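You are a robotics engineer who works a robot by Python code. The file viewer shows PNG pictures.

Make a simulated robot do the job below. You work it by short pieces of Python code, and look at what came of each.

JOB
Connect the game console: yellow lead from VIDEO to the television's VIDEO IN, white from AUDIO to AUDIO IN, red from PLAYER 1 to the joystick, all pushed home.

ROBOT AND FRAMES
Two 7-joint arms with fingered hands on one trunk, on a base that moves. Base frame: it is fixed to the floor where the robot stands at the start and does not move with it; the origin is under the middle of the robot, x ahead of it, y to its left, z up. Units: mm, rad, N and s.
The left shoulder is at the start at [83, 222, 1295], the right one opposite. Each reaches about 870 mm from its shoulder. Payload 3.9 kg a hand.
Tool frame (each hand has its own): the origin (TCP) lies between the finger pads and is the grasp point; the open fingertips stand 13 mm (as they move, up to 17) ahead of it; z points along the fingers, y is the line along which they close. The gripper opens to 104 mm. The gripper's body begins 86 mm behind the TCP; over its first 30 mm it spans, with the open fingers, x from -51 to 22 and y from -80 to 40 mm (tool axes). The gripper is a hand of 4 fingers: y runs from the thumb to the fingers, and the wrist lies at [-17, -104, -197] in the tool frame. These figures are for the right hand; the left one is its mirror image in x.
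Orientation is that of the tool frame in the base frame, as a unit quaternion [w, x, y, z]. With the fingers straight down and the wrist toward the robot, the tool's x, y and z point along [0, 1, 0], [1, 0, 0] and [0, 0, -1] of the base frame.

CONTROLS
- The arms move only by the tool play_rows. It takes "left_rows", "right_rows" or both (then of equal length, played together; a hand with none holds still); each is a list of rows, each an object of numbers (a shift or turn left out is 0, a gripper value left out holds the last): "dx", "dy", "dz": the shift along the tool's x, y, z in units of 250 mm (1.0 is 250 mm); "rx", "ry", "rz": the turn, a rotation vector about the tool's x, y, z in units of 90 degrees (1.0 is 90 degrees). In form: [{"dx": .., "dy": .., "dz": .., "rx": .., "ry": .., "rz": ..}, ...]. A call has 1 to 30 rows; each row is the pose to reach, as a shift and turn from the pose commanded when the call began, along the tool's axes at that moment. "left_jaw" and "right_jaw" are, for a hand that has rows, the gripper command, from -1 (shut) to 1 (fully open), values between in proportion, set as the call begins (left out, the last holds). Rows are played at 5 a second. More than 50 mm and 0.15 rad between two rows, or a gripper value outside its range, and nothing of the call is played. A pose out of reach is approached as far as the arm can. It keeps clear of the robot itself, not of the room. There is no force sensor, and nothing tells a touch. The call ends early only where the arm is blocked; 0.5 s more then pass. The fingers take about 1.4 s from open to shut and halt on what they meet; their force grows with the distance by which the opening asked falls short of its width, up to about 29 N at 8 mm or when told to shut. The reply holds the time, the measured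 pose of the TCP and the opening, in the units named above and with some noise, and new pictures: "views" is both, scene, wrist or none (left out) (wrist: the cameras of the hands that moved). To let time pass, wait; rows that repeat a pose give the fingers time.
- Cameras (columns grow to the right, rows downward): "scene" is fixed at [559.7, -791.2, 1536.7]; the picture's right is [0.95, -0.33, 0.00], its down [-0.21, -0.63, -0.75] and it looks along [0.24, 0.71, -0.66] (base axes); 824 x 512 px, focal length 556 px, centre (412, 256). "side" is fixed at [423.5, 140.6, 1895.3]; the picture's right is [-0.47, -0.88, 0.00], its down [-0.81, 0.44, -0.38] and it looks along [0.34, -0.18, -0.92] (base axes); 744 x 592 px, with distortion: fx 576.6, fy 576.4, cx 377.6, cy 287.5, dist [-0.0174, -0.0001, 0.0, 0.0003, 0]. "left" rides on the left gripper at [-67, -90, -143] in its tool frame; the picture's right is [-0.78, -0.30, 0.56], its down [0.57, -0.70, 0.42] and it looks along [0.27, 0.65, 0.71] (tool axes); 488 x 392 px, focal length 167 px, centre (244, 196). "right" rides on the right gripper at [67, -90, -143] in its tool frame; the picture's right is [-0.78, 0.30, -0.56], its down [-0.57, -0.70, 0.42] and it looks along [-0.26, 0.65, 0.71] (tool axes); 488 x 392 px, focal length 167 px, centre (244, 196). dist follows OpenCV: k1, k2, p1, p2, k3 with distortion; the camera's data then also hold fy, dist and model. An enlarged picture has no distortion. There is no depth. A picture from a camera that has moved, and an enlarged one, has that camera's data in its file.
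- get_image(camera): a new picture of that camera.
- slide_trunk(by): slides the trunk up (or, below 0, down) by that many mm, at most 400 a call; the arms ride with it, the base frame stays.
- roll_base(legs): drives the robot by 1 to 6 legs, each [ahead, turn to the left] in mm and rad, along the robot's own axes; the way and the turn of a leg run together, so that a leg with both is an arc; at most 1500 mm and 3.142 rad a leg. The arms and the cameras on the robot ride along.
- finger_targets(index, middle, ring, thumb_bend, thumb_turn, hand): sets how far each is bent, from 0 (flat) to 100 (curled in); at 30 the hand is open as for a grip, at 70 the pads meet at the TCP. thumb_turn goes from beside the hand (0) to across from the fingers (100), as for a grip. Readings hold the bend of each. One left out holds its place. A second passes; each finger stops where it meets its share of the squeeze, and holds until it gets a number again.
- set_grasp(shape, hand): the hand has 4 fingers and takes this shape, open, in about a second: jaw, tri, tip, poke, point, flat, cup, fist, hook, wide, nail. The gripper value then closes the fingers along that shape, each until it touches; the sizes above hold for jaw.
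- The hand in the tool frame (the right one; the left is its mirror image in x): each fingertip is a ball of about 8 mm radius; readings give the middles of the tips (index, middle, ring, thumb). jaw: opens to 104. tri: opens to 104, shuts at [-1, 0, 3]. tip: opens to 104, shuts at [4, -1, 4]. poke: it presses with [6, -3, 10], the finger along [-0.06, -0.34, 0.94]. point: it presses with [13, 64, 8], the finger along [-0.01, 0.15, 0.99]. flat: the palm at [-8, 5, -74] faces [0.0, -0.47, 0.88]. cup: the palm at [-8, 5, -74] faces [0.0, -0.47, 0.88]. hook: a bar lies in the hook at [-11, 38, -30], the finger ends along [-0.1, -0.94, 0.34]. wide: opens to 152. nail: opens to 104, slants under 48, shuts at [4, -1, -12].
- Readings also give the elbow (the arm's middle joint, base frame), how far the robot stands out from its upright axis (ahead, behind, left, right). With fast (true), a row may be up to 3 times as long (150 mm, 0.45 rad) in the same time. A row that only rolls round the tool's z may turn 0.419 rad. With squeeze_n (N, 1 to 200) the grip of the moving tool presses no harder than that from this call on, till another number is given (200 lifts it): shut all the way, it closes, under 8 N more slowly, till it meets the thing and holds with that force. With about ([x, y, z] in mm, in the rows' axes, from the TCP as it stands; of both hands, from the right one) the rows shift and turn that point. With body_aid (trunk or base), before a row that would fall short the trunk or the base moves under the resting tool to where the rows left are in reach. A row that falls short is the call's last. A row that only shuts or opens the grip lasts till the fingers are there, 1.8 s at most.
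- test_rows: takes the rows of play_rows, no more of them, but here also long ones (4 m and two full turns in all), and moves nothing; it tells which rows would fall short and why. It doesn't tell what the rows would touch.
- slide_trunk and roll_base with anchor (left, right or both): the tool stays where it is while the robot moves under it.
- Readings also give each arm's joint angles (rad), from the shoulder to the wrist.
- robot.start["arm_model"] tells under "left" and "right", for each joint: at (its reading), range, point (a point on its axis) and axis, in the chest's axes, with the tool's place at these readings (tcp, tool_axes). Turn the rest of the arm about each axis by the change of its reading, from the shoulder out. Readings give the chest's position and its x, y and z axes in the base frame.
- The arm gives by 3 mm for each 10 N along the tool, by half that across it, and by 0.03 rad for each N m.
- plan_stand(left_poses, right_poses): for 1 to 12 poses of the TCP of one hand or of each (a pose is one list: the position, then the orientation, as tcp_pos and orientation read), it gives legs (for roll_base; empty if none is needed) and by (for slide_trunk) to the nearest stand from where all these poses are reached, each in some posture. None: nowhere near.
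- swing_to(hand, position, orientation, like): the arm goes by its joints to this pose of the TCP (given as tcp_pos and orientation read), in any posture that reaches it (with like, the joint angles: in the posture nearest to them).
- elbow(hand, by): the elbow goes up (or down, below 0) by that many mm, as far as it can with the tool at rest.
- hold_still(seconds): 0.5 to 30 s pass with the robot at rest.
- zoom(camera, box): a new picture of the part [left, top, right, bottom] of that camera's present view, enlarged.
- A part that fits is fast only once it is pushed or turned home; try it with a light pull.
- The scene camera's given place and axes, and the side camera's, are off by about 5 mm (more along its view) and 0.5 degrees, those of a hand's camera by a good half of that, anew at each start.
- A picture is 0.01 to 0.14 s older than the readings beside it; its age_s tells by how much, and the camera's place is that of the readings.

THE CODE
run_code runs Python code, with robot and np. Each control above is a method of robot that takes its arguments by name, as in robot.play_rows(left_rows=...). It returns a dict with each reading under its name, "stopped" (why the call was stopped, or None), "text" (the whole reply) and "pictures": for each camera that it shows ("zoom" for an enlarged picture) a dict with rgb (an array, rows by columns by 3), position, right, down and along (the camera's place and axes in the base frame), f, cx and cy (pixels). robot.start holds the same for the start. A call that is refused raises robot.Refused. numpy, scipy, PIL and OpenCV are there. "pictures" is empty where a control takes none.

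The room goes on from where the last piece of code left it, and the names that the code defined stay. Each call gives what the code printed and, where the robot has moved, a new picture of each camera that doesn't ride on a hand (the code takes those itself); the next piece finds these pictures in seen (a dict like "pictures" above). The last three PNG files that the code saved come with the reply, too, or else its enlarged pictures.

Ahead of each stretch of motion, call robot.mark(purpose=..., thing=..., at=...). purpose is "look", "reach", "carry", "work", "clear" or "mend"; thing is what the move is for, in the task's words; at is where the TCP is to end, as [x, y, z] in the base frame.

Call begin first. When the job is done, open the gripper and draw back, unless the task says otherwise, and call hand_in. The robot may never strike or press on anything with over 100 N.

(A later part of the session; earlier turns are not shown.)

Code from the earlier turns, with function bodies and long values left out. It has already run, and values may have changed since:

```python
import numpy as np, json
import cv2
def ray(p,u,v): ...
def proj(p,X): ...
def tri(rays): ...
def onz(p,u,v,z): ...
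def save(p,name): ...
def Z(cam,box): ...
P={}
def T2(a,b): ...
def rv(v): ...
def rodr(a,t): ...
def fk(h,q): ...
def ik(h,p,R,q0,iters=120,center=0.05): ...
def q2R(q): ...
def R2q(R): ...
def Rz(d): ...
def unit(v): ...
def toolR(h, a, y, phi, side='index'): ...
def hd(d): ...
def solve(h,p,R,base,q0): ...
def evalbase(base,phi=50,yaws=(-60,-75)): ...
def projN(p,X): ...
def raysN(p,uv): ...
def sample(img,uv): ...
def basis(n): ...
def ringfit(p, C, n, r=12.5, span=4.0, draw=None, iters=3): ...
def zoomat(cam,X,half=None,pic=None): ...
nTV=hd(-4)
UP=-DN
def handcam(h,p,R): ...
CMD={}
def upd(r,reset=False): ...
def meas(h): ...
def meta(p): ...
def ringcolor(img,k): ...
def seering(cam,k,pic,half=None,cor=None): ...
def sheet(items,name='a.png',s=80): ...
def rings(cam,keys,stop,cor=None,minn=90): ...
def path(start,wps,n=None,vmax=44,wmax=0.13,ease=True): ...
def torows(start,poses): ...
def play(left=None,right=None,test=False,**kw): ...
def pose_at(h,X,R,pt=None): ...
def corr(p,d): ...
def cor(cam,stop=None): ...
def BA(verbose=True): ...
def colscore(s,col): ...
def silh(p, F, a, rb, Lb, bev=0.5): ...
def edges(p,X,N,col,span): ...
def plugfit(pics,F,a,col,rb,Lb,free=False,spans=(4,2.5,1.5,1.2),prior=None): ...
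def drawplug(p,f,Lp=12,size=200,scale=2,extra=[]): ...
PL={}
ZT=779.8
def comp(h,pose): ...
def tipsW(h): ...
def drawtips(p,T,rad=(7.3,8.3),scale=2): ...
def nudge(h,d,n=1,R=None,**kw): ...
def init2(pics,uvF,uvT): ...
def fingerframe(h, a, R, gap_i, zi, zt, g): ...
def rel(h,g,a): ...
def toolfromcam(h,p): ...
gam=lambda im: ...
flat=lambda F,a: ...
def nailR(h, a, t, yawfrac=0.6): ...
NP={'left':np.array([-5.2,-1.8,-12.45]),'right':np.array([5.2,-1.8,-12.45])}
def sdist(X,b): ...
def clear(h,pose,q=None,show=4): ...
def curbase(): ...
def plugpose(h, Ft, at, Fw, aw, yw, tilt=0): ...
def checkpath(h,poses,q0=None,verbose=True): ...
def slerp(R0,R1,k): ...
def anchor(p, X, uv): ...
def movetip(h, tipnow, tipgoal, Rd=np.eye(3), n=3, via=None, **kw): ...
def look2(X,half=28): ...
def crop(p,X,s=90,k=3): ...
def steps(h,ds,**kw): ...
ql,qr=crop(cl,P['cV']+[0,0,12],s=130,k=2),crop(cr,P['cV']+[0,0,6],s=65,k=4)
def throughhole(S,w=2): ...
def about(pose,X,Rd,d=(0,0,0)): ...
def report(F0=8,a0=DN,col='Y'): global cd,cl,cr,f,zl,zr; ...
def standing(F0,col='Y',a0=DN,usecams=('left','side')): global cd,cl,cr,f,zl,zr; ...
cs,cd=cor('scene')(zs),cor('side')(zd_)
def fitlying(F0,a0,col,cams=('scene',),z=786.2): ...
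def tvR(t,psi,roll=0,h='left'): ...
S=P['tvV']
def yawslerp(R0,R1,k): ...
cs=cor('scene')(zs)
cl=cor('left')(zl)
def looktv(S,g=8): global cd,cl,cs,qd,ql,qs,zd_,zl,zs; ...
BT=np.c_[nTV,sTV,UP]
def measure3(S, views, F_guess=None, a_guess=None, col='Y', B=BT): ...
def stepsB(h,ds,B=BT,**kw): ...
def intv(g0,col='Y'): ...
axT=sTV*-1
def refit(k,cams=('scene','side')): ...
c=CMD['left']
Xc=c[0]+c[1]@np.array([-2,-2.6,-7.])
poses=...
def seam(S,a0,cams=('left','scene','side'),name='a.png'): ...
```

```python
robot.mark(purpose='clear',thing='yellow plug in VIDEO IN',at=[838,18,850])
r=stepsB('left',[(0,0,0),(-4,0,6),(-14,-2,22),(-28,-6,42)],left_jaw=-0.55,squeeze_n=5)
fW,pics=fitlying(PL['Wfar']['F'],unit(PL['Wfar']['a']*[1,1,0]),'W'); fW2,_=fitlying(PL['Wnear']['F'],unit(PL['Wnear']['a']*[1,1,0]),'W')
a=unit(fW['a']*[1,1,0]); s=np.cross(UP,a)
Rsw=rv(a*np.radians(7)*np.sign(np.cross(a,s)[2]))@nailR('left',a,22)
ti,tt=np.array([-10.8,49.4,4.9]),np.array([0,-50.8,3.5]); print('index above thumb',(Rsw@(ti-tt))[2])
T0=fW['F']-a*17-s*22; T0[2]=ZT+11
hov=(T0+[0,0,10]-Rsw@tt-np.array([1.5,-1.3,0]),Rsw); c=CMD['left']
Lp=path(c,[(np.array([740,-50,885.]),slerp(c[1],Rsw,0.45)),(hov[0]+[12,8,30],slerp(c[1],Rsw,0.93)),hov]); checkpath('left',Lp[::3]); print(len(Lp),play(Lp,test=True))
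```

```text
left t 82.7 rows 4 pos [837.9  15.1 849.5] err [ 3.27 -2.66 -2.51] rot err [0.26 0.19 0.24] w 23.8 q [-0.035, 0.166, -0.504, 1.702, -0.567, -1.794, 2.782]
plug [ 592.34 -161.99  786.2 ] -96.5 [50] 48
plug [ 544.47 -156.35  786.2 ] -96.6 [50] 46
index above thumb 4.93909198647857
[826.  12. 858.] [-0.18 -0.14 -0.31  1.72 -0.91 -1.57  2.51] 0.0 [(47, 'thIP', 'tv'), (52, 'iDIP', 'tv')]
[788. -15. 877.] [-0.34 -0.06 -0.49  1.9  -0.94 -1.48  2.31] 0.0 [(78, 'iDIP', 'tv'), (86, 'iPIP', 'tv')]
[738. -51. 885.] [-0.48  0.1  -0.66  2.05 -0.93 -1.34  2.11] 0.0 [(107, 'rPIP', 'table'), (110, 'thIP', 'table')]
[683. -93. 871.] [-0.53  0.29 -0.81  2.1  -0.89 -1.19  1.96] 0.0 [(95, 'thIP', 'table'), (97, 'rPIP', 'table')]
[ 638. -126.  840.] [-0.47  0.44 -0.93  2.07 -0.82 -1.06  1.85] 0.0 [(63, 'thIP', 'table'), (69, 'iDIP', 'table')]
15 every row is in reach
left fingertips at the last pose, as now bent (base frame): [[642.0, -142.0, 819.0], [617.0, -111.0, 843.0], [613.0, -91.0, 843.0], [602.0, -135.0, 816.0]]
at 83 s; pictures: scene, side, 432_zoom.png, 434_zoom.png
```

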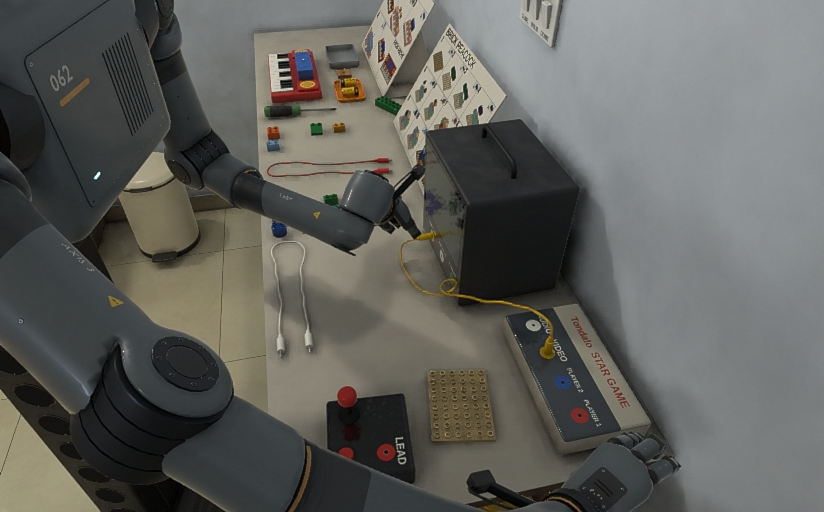

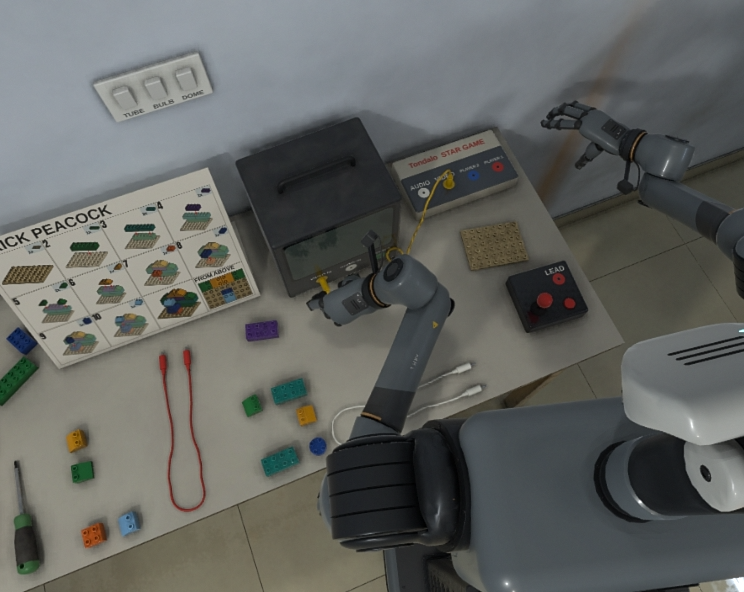

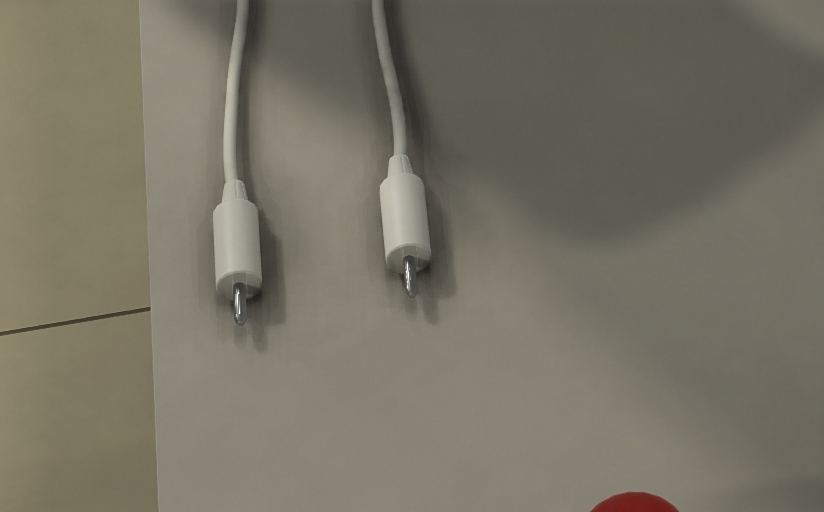

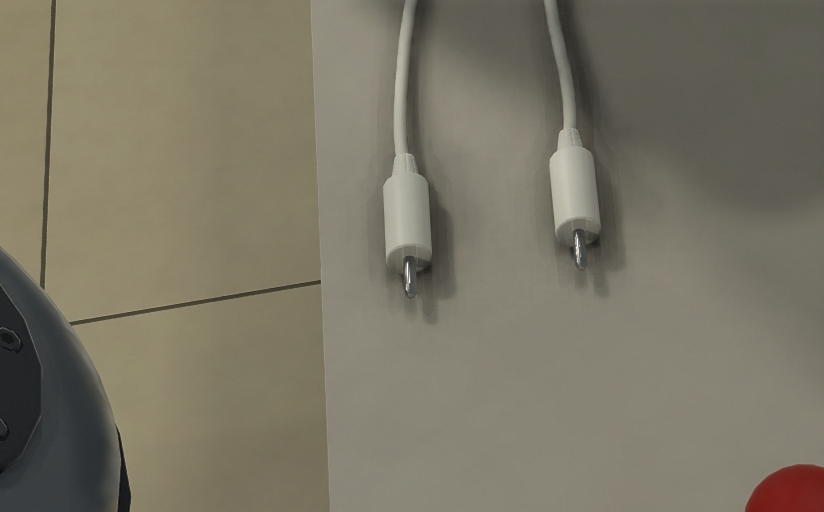

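```python
robot.mark(purpose='reach',thing='white lead',at=[612,-143,776])
dn=(hov[0]+[0,0,-10.5],Rsw)
Lp=path(c,[(np.array([740,-50,885.]),slerp(c[1],Rsw,0.45)),(hov[0]+[10,7,28],slerp(c[1],Rsw,0.95)),hov])
Lp+=[(hov[0]+[0,0,-7],Rsw)]+[(dn[0]+s*k,Rsw) for k in(2,10,19,26)]
r=play(Lp,left_jaw=0.62); print(tipsW('left'))
fW,pics=fitlying(fW['F']+s*18,a,'W'); save(drawtips(pics[0],tipsW('left'),scale=1),'a.png')
```

```text
left t 87.2 rows 20 pos [ 649.  -141.1  793.6] err [ 1.67 -0.7  -0.92] rot err [ 0.26 -0.09  0.11] w 84.2 q [-0.124, 0.651, -1.154, 1.943, -0.651, -1.07, 2.046]
[[ 698.91 -150.2   794.68]
 [ 642.29 -113.64  831.27]
 [ 638.64  -92.96  831.22]
 [ 598.56 -144.22  790.14]]
plug [ 613.63 -163.52  786.2 ] -89.7 [53] 48
at 87 s; pictures: scene, side, a.png
```

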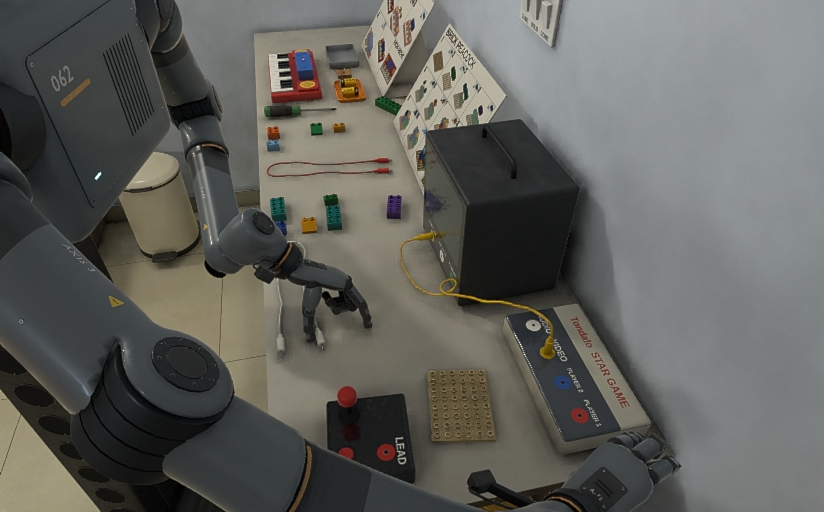

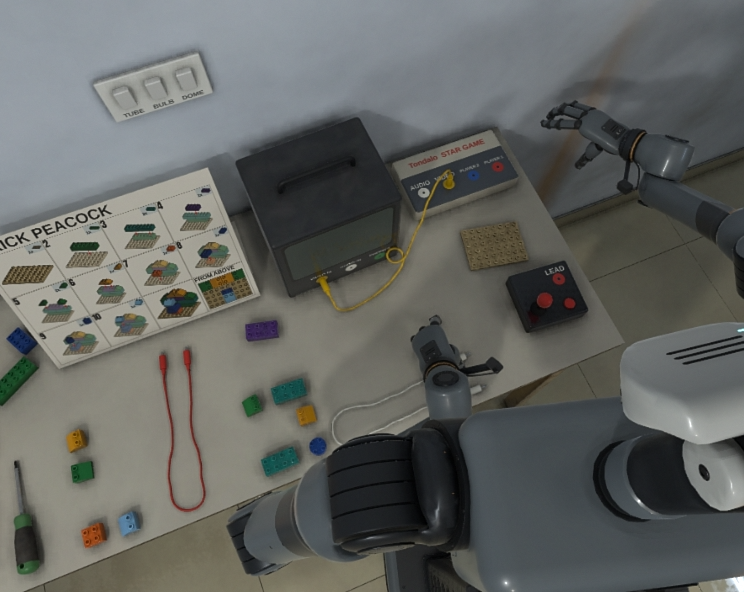

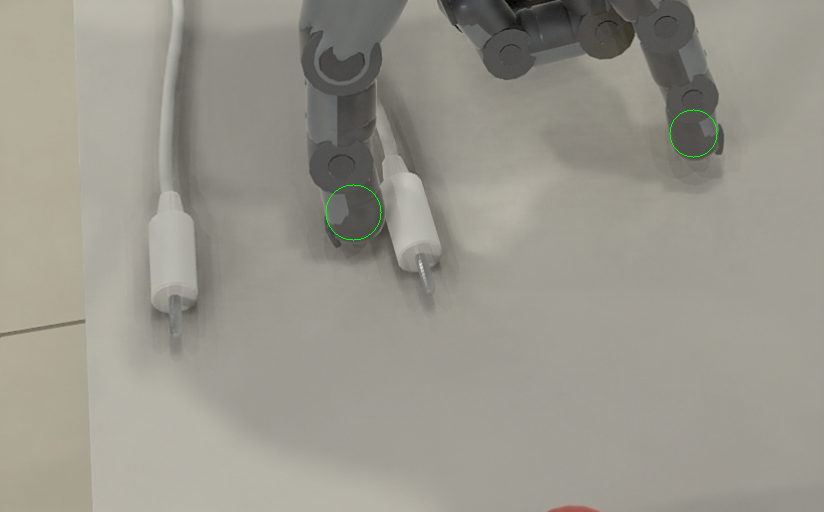

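```python
a=unit(fW['a']*[1,1,0]); s=np.cross(UP,a); g=fW['F']-a*21; g[2]=786.2
Rn=nailR('left',a,22); want=pose_at('left',[g[0],g[1],ZT+8.3],Rn,NP['left'])
c=CMD['left']; E0=np.array([1.5,-1.6,0])
top=(want[0]*[1,1,0]+[0,0,c[0][2]+1.0]-E0,Rn); low=(want[0]-E0+[0,0,4.5],Rn)
poses=path(c,[top],n=5)+[(top[0]+(low[0]-top[0])*k,Rn) for k in(0.45,1)]
r=play(poses,left_jaw=-0.56,squeeze_n=5); rel('left',g,a)
fW,pics=fitlying(fW['F'],a,'W'); T=tipsW('left')
zl=zoomat('left',g,half=41)
save(drawtips(pics[0],T)[150:850,400:1300],'a.png'); save(drawtips(cor('left')(zl),T),'b.png')
# trace the yellow cord in both fixed cameras
def cordpts(col,box_s,box_d):
    out=[]
    for cam,box in(('scene',box_s),('side',box_d)):
        z=cor(cam)(Z(cam,box)); im=z['rgb'].astype(float); r_,g_,b_=im[...,0],im[...,1],im[...,2]
        m={'Y':(r_>b_*2.2)&(g_>b_*1.8)&(r_>70),'R':(r_>2.2*g_)&(r_>60),'W':(im.min(-1)>150)}[col]
        from scipy.ndimage import distance_transform_edt
        out.append((z,distance_transform_edt(~m),m))
    return out
YC=cordpts('Y',[385,215,585,375],[305,160,470,320])
def tracecord(C,zr=(781,1000),step=14):
    (z1,d1,m1),(z2,d2,m2)=C; ys,xs=np.nonzero(m1); pts=[]; used=np.zeros_like(m1)
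    for x,y in zip(xs,ys):
        if used[y,x]: continue
        used[max(0,y-step):y+step,max(0,x-step):x+step]=True
        o,d=ray(z1,x+.5,y+.5); zz=np.arange(*zr,1.0); X=o+np.outer((zz-o[2])/d[2],d); uv=projN(z2,X).astype(int)
        ok=(uv[:,0]>=0)&(uv[:,1]>=0)&(uv[:,0]<d2.shape[1])&(uv[:,1]<d2.shape[0]); dd=np.full(len(zz),99.); dd[ok]=d2[uv[ok,1],uv[ok,0]]
        hit=np.nonzero(dd<1)[0]
        if len(hit):
            for grp in np.split(hit,np.nonzero(np.diff(hit)>3)[0]+1): pts.append(X[grp].mean(0))
    return np.array(pts)
YP=tracecord(YC,step=22); print(YP[np.argsort(-YP[:,1])].round())
```

```text
left t 89.1 rows 7 pos [ 615.4 -142.6  778.7] err [ 2.97 -1.91 -0.3 ] rot err [ 0.15 -0.29  0.19] w 23.4 q [-0.182, 0.571, -1.166, 1.932, -0.613, -1.166, 2.082]
index/thumb: along [ 1.16 -0.82] side [ 20.3  -18.94] up [5.32 7.42]
plug [ 612.54 -163.52  786.2 ] -89.5 [53] 51
[[ 882.   21.  830.]
 [ 851.   21.  822.]
 [ 866.   21.  825.]
 [ 835.   21.  818.]
 [ 820.   20.  812.]
 [ 880.   19.  814.]
 [ 812.   12.  802.]
 [ 808.   -1.  796.]
 [ 803.  -26.  800.]
 [ 808.  -31.  786.]
 [ 794.  -47.  839.]
 [ 810.  -48.  782.]
 [ 786.  -69.  876.]
 [ 815.  -76.  789.]
 [ 784.  -90.  911.]
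 [ 822.  -96.  928.]
 [ 808.  -99.  928.]
 [ 819. -102.  798.]
 [ 830. -110.  928.]
 [ 791. -111.  934.]
 [ 814. -118.  947.]
 [ 826. -121.  805.]
 [ 864. -122.  830.]
 [ 799. -122.  948.]
 [ 850. -123.  825.]
 [ 863. -127.  803.]
 [ 876. -129.  794.]
 [ 903. -134.  784.]
 [ 807. -135.  962.]
 [ 872. -136.  826.]
 [ 839. -141.  827.]
 [ 884. -143.  802.]
 [ 854. -144.  854.]
 [ 816. -145.  960.]
 [ 840. -145.  848.]
 [ 815. -147.  976.]
 [ 851. -151.  830.]
 [ 837. -152.  856.]
 [ 865. -153.  820.]
 [ 824. -159.  982.]
 [ 847. -161.  840.]
 [ 845. -164.  875.]
 [ 831. -170.  985.]
 [ 856. -170.  840.]
 [ 855. -173.  866.]
 [ 855. -176.  886.]
 [ 865. -181.  844.]
 [ 873. -191.  849.]
 [ 880. -203.  854.]
 [ 888. -214.  858.]
 [ 896. -223.  862.]
 [ 904. -231.  867.]
 [ 912. -240.  872.]
 [ 919. -250.  876.]
 [ 926. -260.  878.]
 [ 933. -269.  883.]
 [ 940. -280.  886.]
 [ 908. -286.  911.]
 [ 919. -289.  908.]
 [ 945. -292.  888.]
 [ 967. -292.  782.]
 [ 927. -297.  908.]
 [ 970. -298.  806.]
 [ 975. -300.  788.]
 [ 969. -305.  832.]
 [ 935. -305.  904.]
 [ 949. -307.  891.]
 [ 975. -309.  816.]
 [ 981. -310.  797.]
 [ 956. -310.  877.]
 [ 963. -311.  858.]
 [ 953. -318.  836.]
 [ 955. -321.  872.]
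 [ 955. -321.  856.]
 [ 943. -322.  826.]
 [ 955. -324.  824.]
 [ 960. -326.  842.]
 [ 951. -328.  813.]
 [ 964. -329.  826.]
 [ 964. -330.  810.]]
at 89 s; pictures: scene, side, a.png, b.png
```

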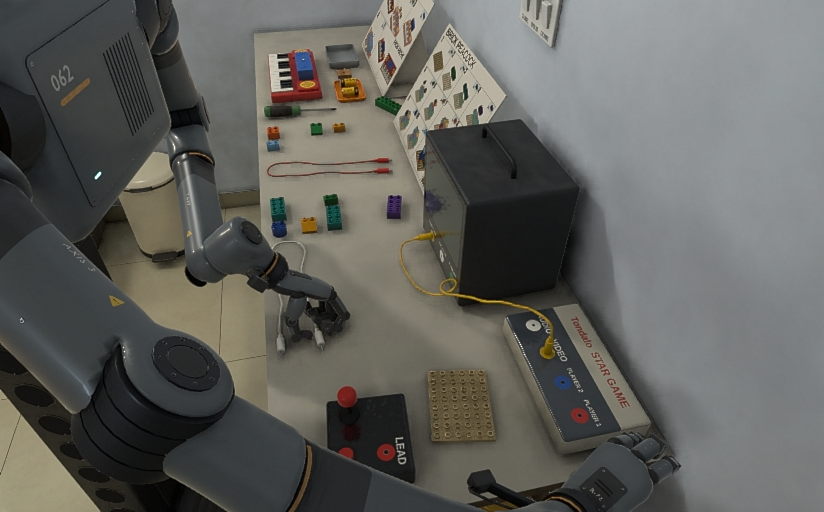

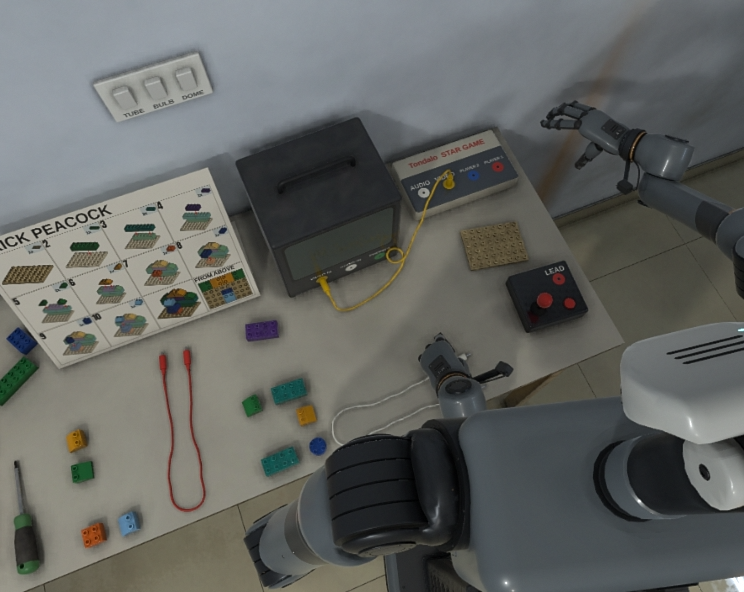

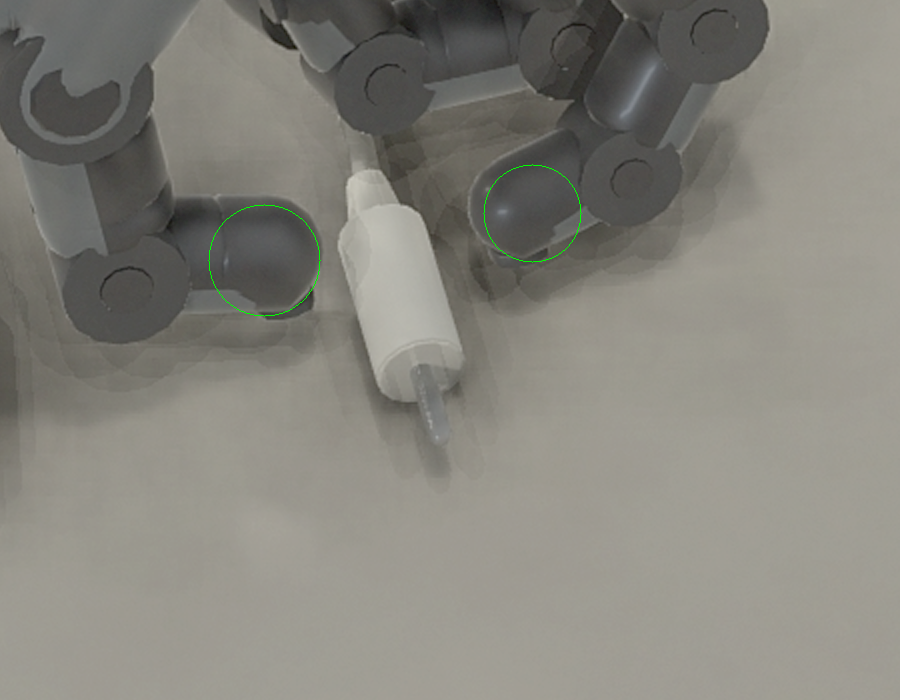

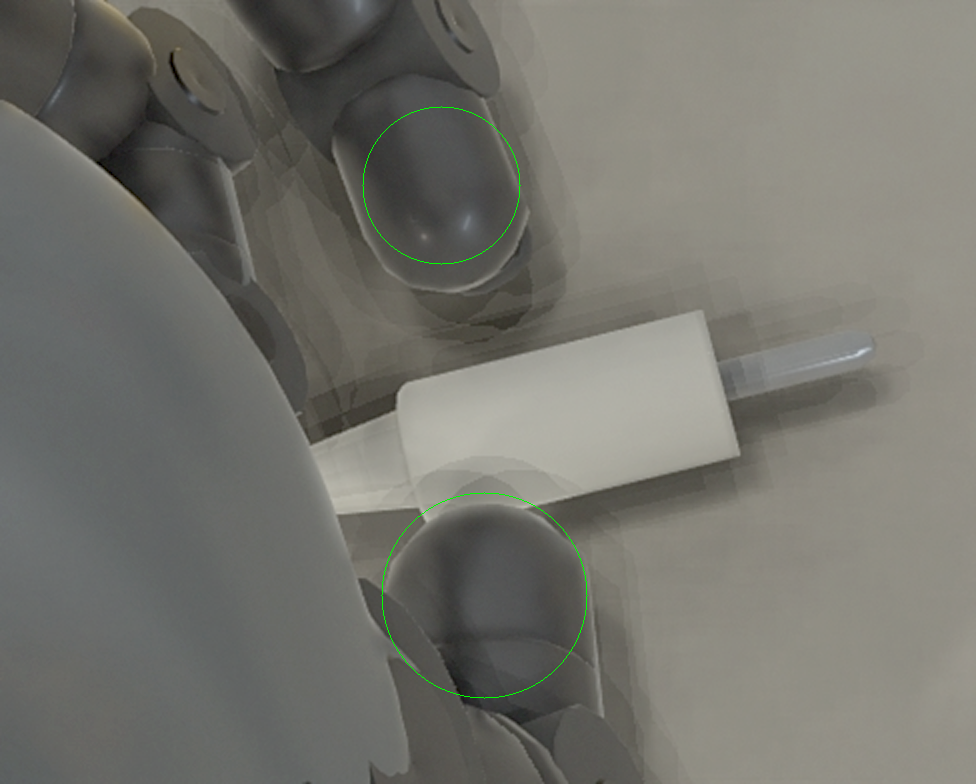

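```python
def godown(a,g,dz,ds=0,roll=2.0,h='left'):
    c=CMD[h]; s=np.cross(UP,a)*(1 if h=='left' else -1); X=c[0]+c[1]@NP[h]
    Rr=rv(a*np.radians(roll)*np.sign(np.cross(a,s)[2]))
    dn=pose_at(h,X+s*ds+[0,0,dz],Rr@c[1],NP[h])
    r=play(**{h:path(c,[dn],n=2,ease=False)}); rel(h,g,a)
    r=play(**{h:[dn]},**{h+'_jaw':-1},squeeze_n=5); rel(h,g,a)
    return r
r=godown(a,g,-5.3,ds=-0.9)
zl=zoomat('left',g,half=41); save(gam(zl['rgb']),'c.png')
S=P['tvA']; tipT=np.array([-36,-11.3,2.5]); c=CMD['left']
Rtv=tvR(28,13,-12); hovT=pose_at('left',S-nTV*15-np.array([1,-1,-1.0]),Rtv,tipT)
Lp=[(c[0]+[0,0,8*k],c[1]) for k in(1,2)]
Lp+=path(Lp[-1],[(np.array([670,-125,845.]),slerp(c[1],Rtv,0.25)),(np.array([785,-52,845.]),slerp(c[1],Rtv,0.85)),hovT])
checkpath('left',Lp[::2]+[Lp[-1]]); print(len(Lp),play(Lp,test=True))
```

```text
left t 90.0 rows 2 pos [ 612.7 -142.3  774.5] err [ 0.69 -1.6   0.78] rot err [-0.1  -0.24  0.09] w 23.4 q [-0.188, 0.564, -1.178, 1.901, -0.67, -1.148, 2.119]
index/thumb: along [ 0.68 -1.39] side [ 18.17 -18.49] up [2.13 2.78]
left t 90.7 rows 1 pos [ 609.9 -144.2  774.9] err [-2.11 -3.5   1.18] rot err [-0.03 -0.16  0.07] w 12.6 q [-0.188, 0.564, -1.178, 1.902, -0.67, -1.148, 2.117]
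index/thumb: along [ 2.27 -0.4 ] side [  9.01 -19.34] up [2.23 2.4 ]
[ 612. -141.  782.] [-0.35  0.47 -1.04  1.91 -0.73 -1.07  1.95] 0.0 [(7, 'iDIP', 'table'), (9, 'thIP', 'table')]
[ 623. -138.  803.] [-0.41  0.4  -0.97  1.97 -0.75 -1.1   1.89] 0.0 [(29, 'iDIP', 'table'), (31, 'thIP', 'table')]
[ 653. -131.  837.] [-0.44  0.28 -0.89  2.02 -0.77 -1.23  1.89] 0.0 [(62, 'iDIP', 'table'), (64, 'rPIP', 'table')]
[ 686. -118.  845.] [-0.44  0.15 -0.81  1.98 -0.82 -1.32  1.98] 0.0 [(70, 'iDIP', 'table'), (70, 'rPIP', 'table')]
[717. -96. 845.] [-0.41  0.03 -0.71  1.92 -0.85 -1.41  2.11] 0.0 [(69, 'iDIP', 'table'), (69, 'rPIP', 'table')]
[747. -72. 845.] [-0.34 -0.07 -0.6   1.84 -0.85 -1.51  2.25] 0.0 [(68, 'rPIP', 'table'), (68, 'iDIP', 'table')]
[780. -54. 845.] [-0.22 -0.14 -0.47  1.75 -0.84 -1.61  2.37] 0.0 [(67, 'rPIP', 'table'), (67, 'iDIP', 'table')]
[815. -44. 820.] [-0.07 -0.19 -0.33  1.56 -0.8  -1.63  2.53] 0.0 [(39, 'cam', 'tv'), (41, 'iDIP', 'table')]
[829. -41. 803.] [-0.01 -0.2  -0.28  1.46 -0.77 -1.62  2.6 ] 0.0 [(21, 'cam', 'tv'), (24, 'iDIP', 'table')]
16 every row is in reach
left fingertips at the last pose, as now bent (base frame): [[830.0, -28.0, 815.0], [800.0, -43.0, 840.0], [780.0, -50.0, 840.0], [827.0, -56.0, 818.0]]
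at 91 s; pictures: scene, side, c.png
```

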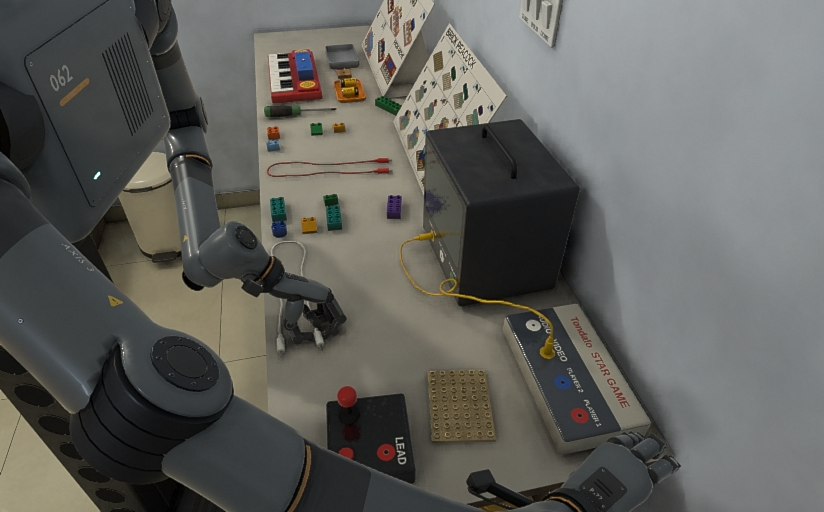

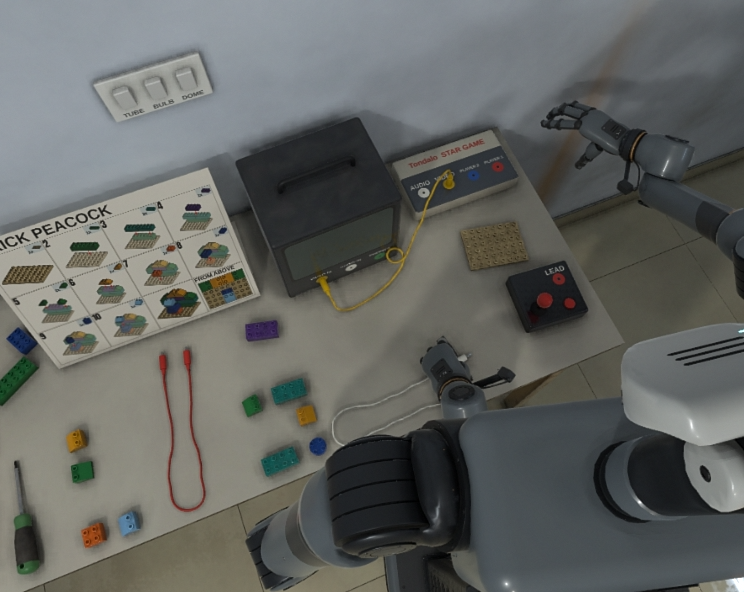

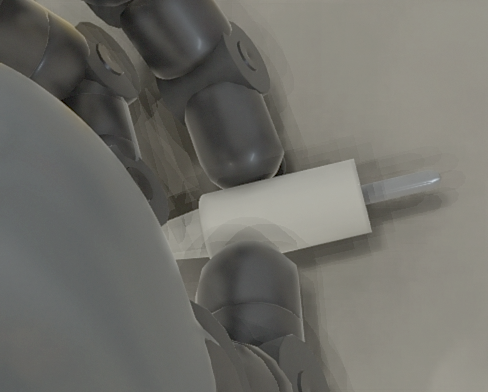

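```python
robot.mark(purpose='carry',thing='white lead to AUDIO IN',at=[float(x) for x in hovT[0].round()])
r=play([(c[0]+[0,0,2.5],c[1])]+Lp); print(r['left_fingertips'])
looktv(S,14)
```

```text
left t 94.6 rows 17 pos [828.7 -41.1 803.3] err [-0.14 -0.51  0.3 ] rot err [-0.14  0.23  0.22] w 6.6 q [0.04, 0.003, -0.461, 1.497, -0.534, -1.737, 2.742]
[[-8.2, 7.9, -12.6], [11.1, -2.2, -52.5], [30.0, -5.9, -59.7], [-0.9, -14.5, -13.1]]
at 95 s; pictures: scene, side, a.png, b.png
```

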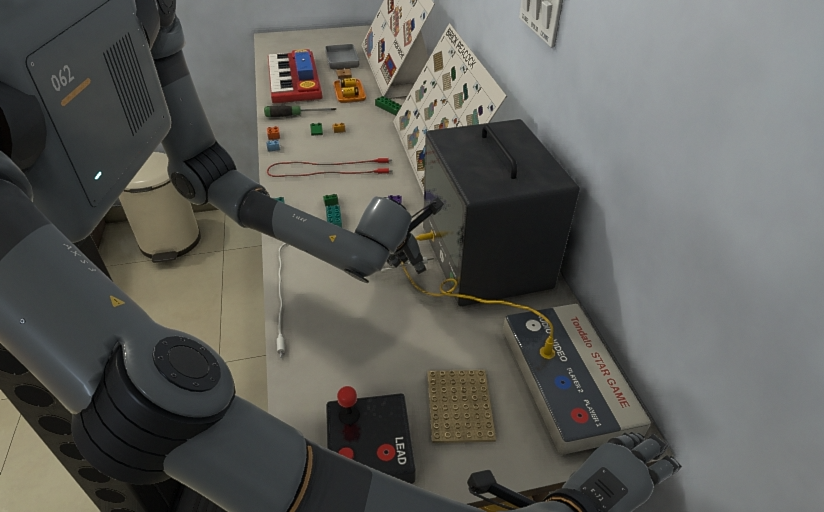

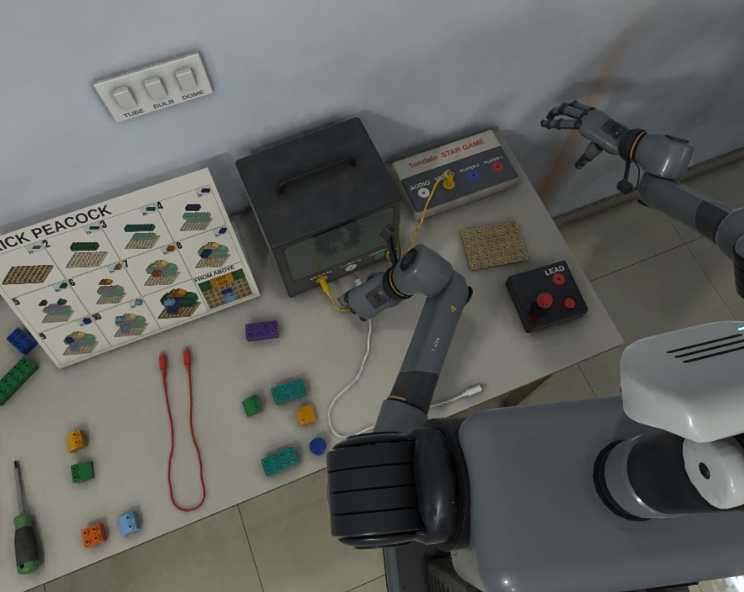

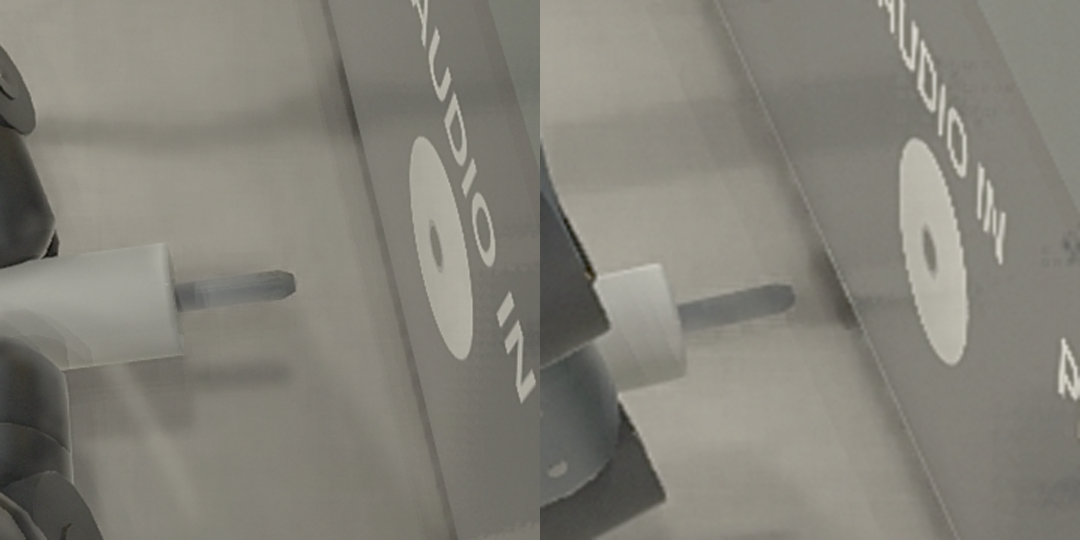

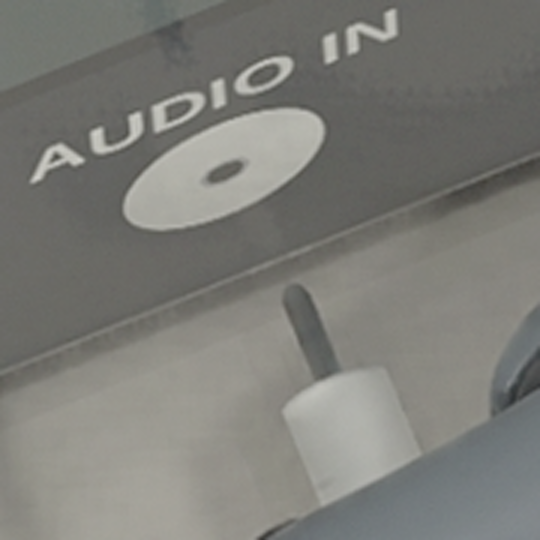

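```python
at=np.array([-0.91,-0.22,0.35])
tip,f,pics=measure3(S,[(cl,ql,(436,245),(295,284)),(cs,qs,(930-540,252),(794-540,296)),(cd,qd,(224,171),(293,285))],col='W')
F0,e=tri([ray(anchor(ql,S,(436,245)),174,298),ray(anchor(qs,S,(930-540,252)),674-540,318)]); print(BT.T@unit(tip-F0),np.linalg.norm(tip-F0))
robot.mark(purpose='work',thing='white plug into AUDIO IN',at=[864,-42,810])
r=movetip('left',tip,S-nTV*2.0+[0,0,-0.3],n=3,via=S-nTV*6.5+[0,0,-0.3])
looktv(S,8)
```

```text
tip-S [-15.99  -1.86  -1.29] [0.1, 0.01, 0.1]
fit tip-S [-15.59  -1.44  -1.26] axis [ 0.99 -0.02  0.11] 66 [43, 22, 25] in tool [-0.89 -0.27  0.36]
[ 1.   -0.02  0.03] 13.624396994222383
left t 95.6 rows 3 pos [843.4 -41.4 803.4] err [ 0.48 -1.68 -0.6 ] rot err [-0.    0.23  0.13] w 6.2 q [0.082, 0.007, -0.436, 1.457, -0.518, -1.724, 2.73]
at 96 s; pictures: scene, side, a.png, b.png
```

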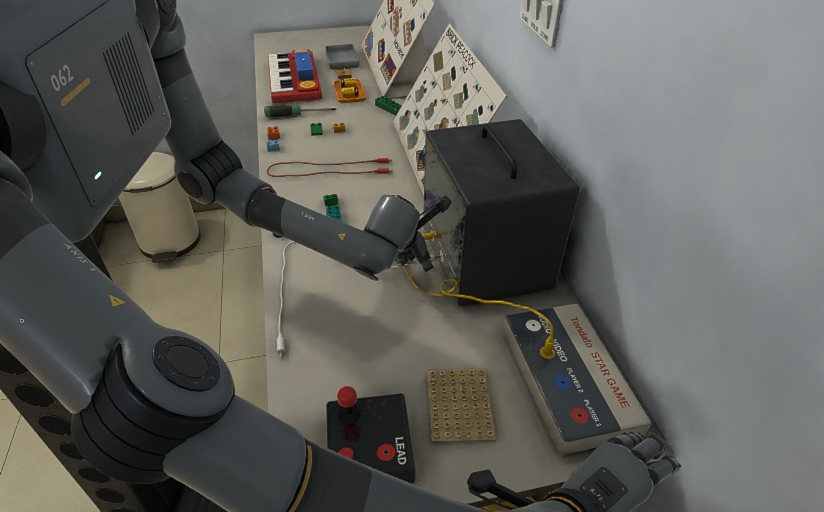

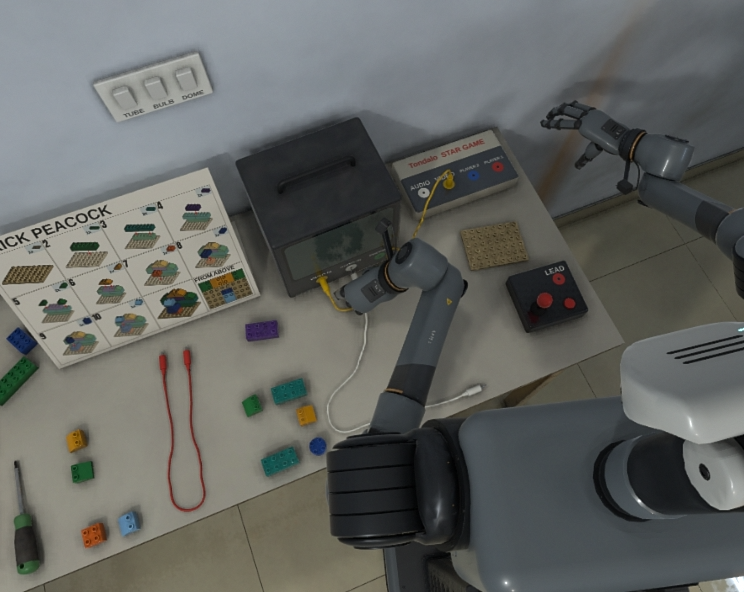

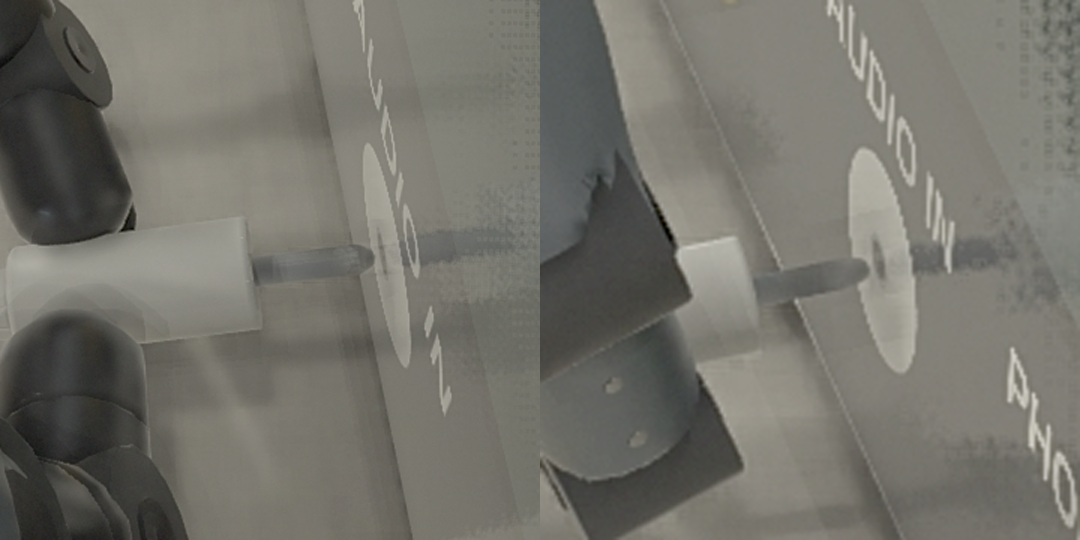

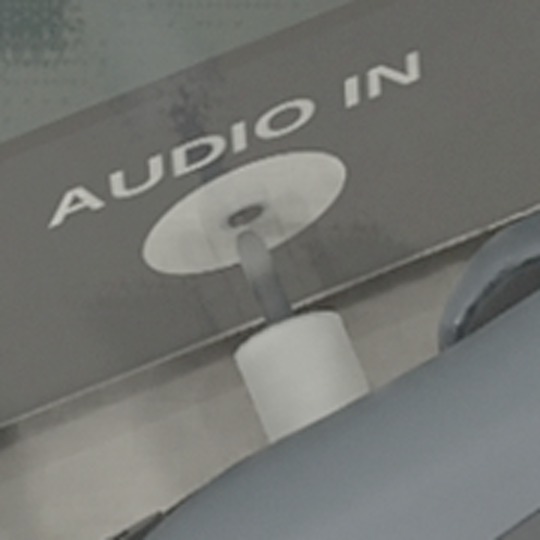

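```python
looktv(S,8)
print(CMD['left'][0], meas('left')[0])
```

```text
[842.92 -39.72 804.  ] [843.4 -41.4 803.4]
at 96 s; pictures: a.png, b.png
```

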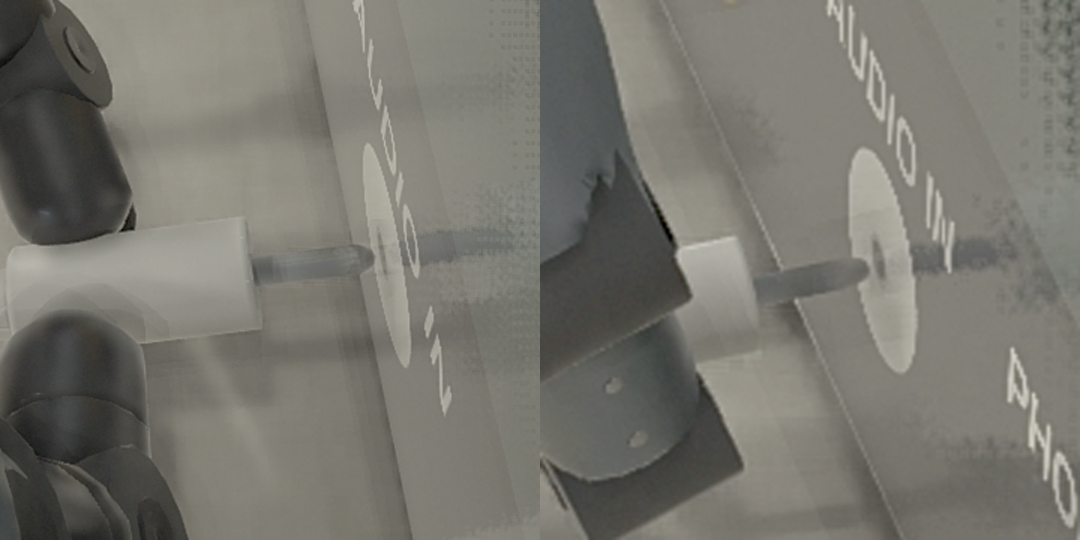

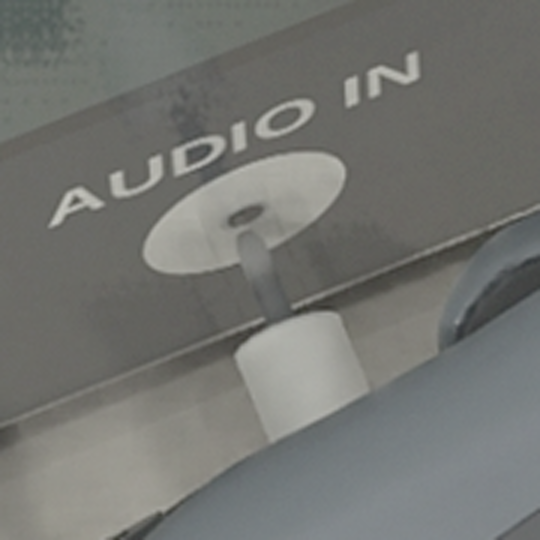

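```python
at=meas('left')[1].T@f['a']
tip,f,pics=measure3(S,[(cl,ql,(386.5,255),(374,258)),(cs,qs,(880-540,260.5),(870-540,268)),(cd,qd,(245,214),(247,230))],col='W')
save(np.hstack([drawplug(p,f,14,size=330,scale=s_) for p,s_ in zip(pics,(1,3,3))]),'a.png')
```

```text
tip-S [-1.2   0.34 -1.29] [0.09, 0.24, 0.17]
fit tip-S [-0.98  1.03 -2.79] axis [ 1.   -0.01  0.04] 69 [48, 25, 24] in tool [-0.87 -0.25  0.42]
at 96 s; pictures: a.png
```

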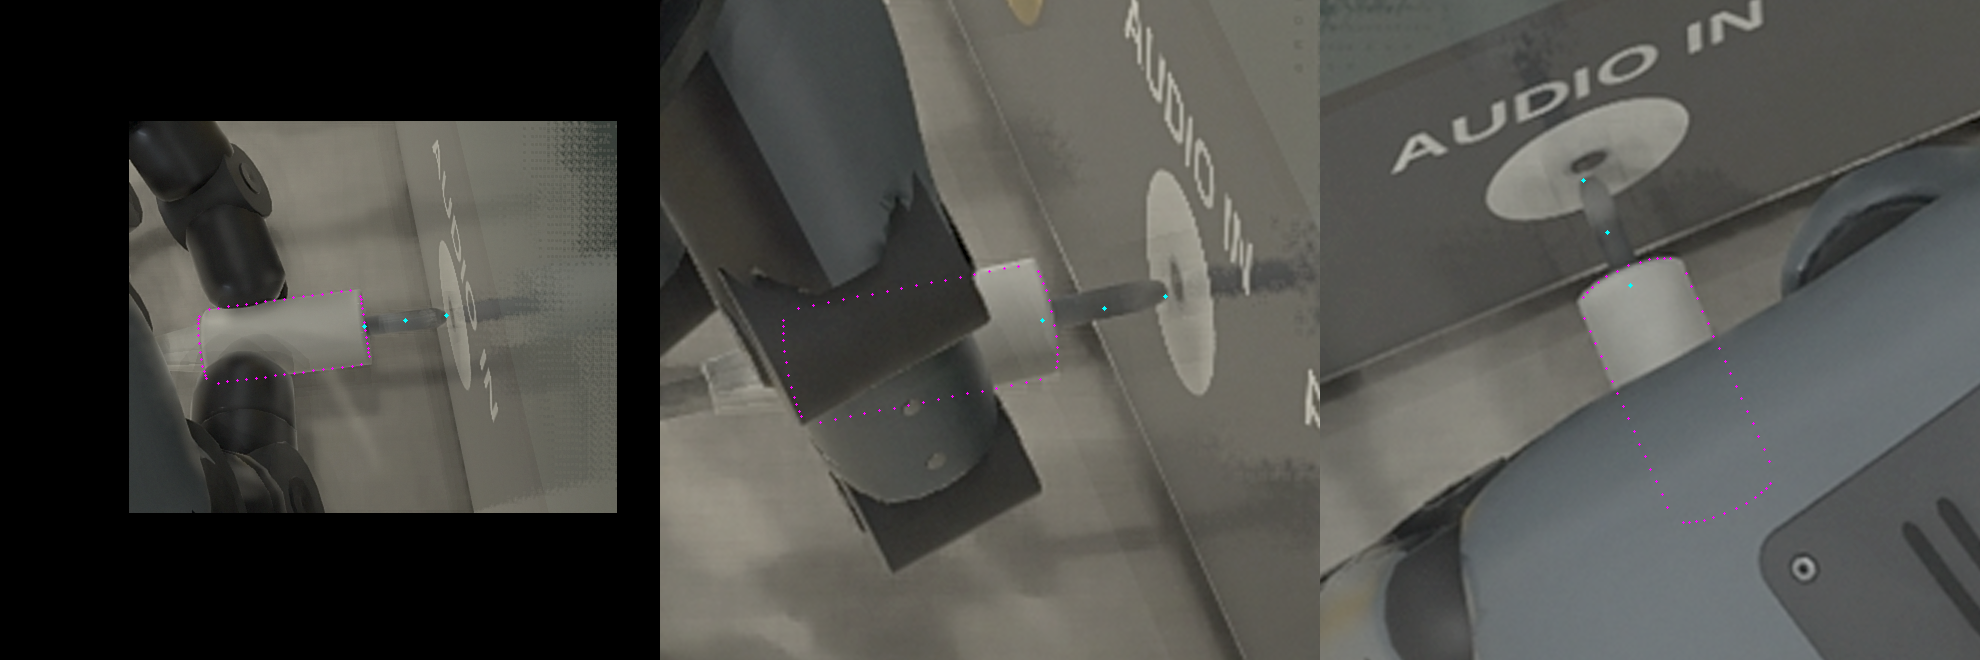

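```python
r=stepsB('left',[[0.3,-0.4,1.6]])
looktv(S,8)
```

```text
left t 96.0 rows 1 pos [843.4 -42.8 806.9] err [ 0.21 -2.66  1.3 ] rot err [0.01 0.12 0.14] w 6.2 q [0.087, 0.019, -0.45, 1.464, -0.503, -1.737, 2.742]
at 96 s; pictures: scene, side, a.png, b.png
```

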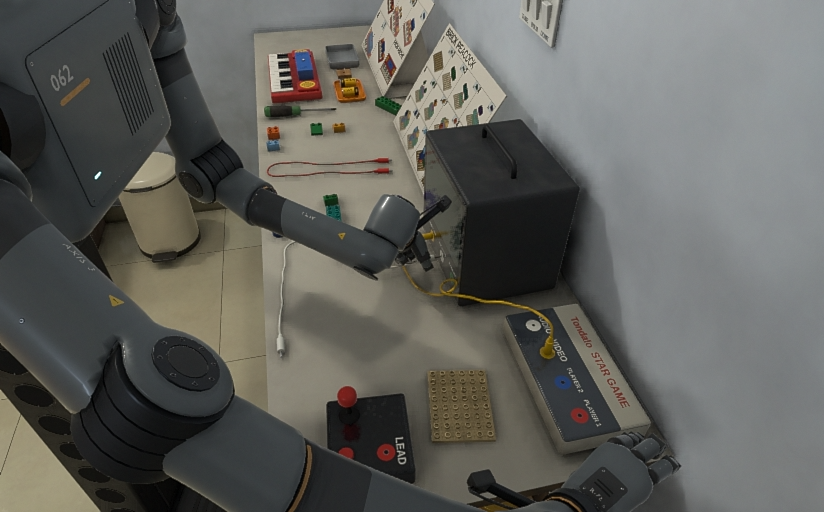

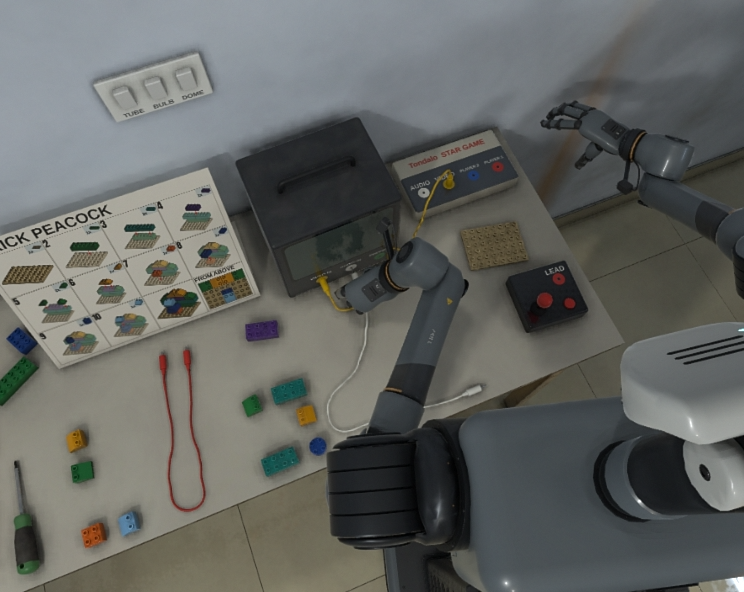

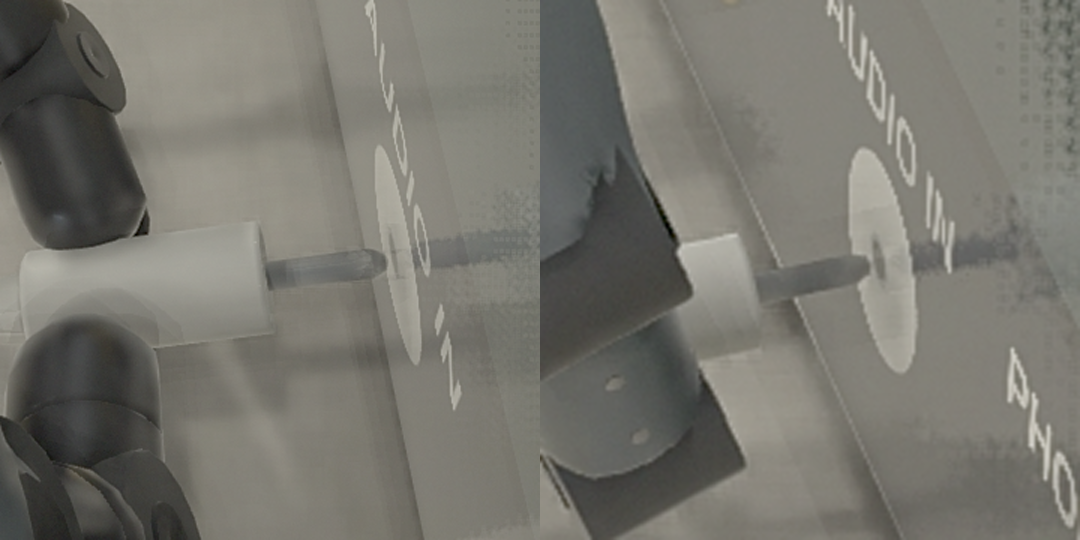

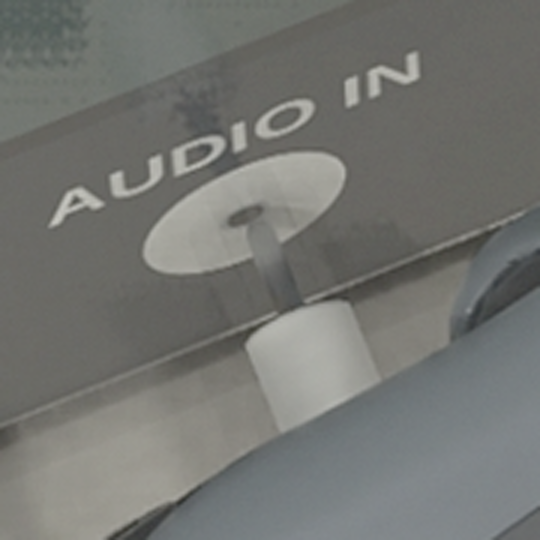

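```python
tip,f,pics=measure3(S,[(cl,ql,(398,255),(387,261)),(cs,qs,(880-540,260.5),(871-540,266)),(cd,qd,(245,214),(256,221))],col='W')
```

```text
tip-S [-1.34 -0.71  0.16] [0.13, 0.09, 0.08]
fit tip-S [-1.22 -0.32 -0.54] axis [ 1.   -0.02  0.05] 67 [46, 25, 24] in tool [-0.87 -0.25  0.42]
at 96 s; pictures: none, as the robot has not moved
```

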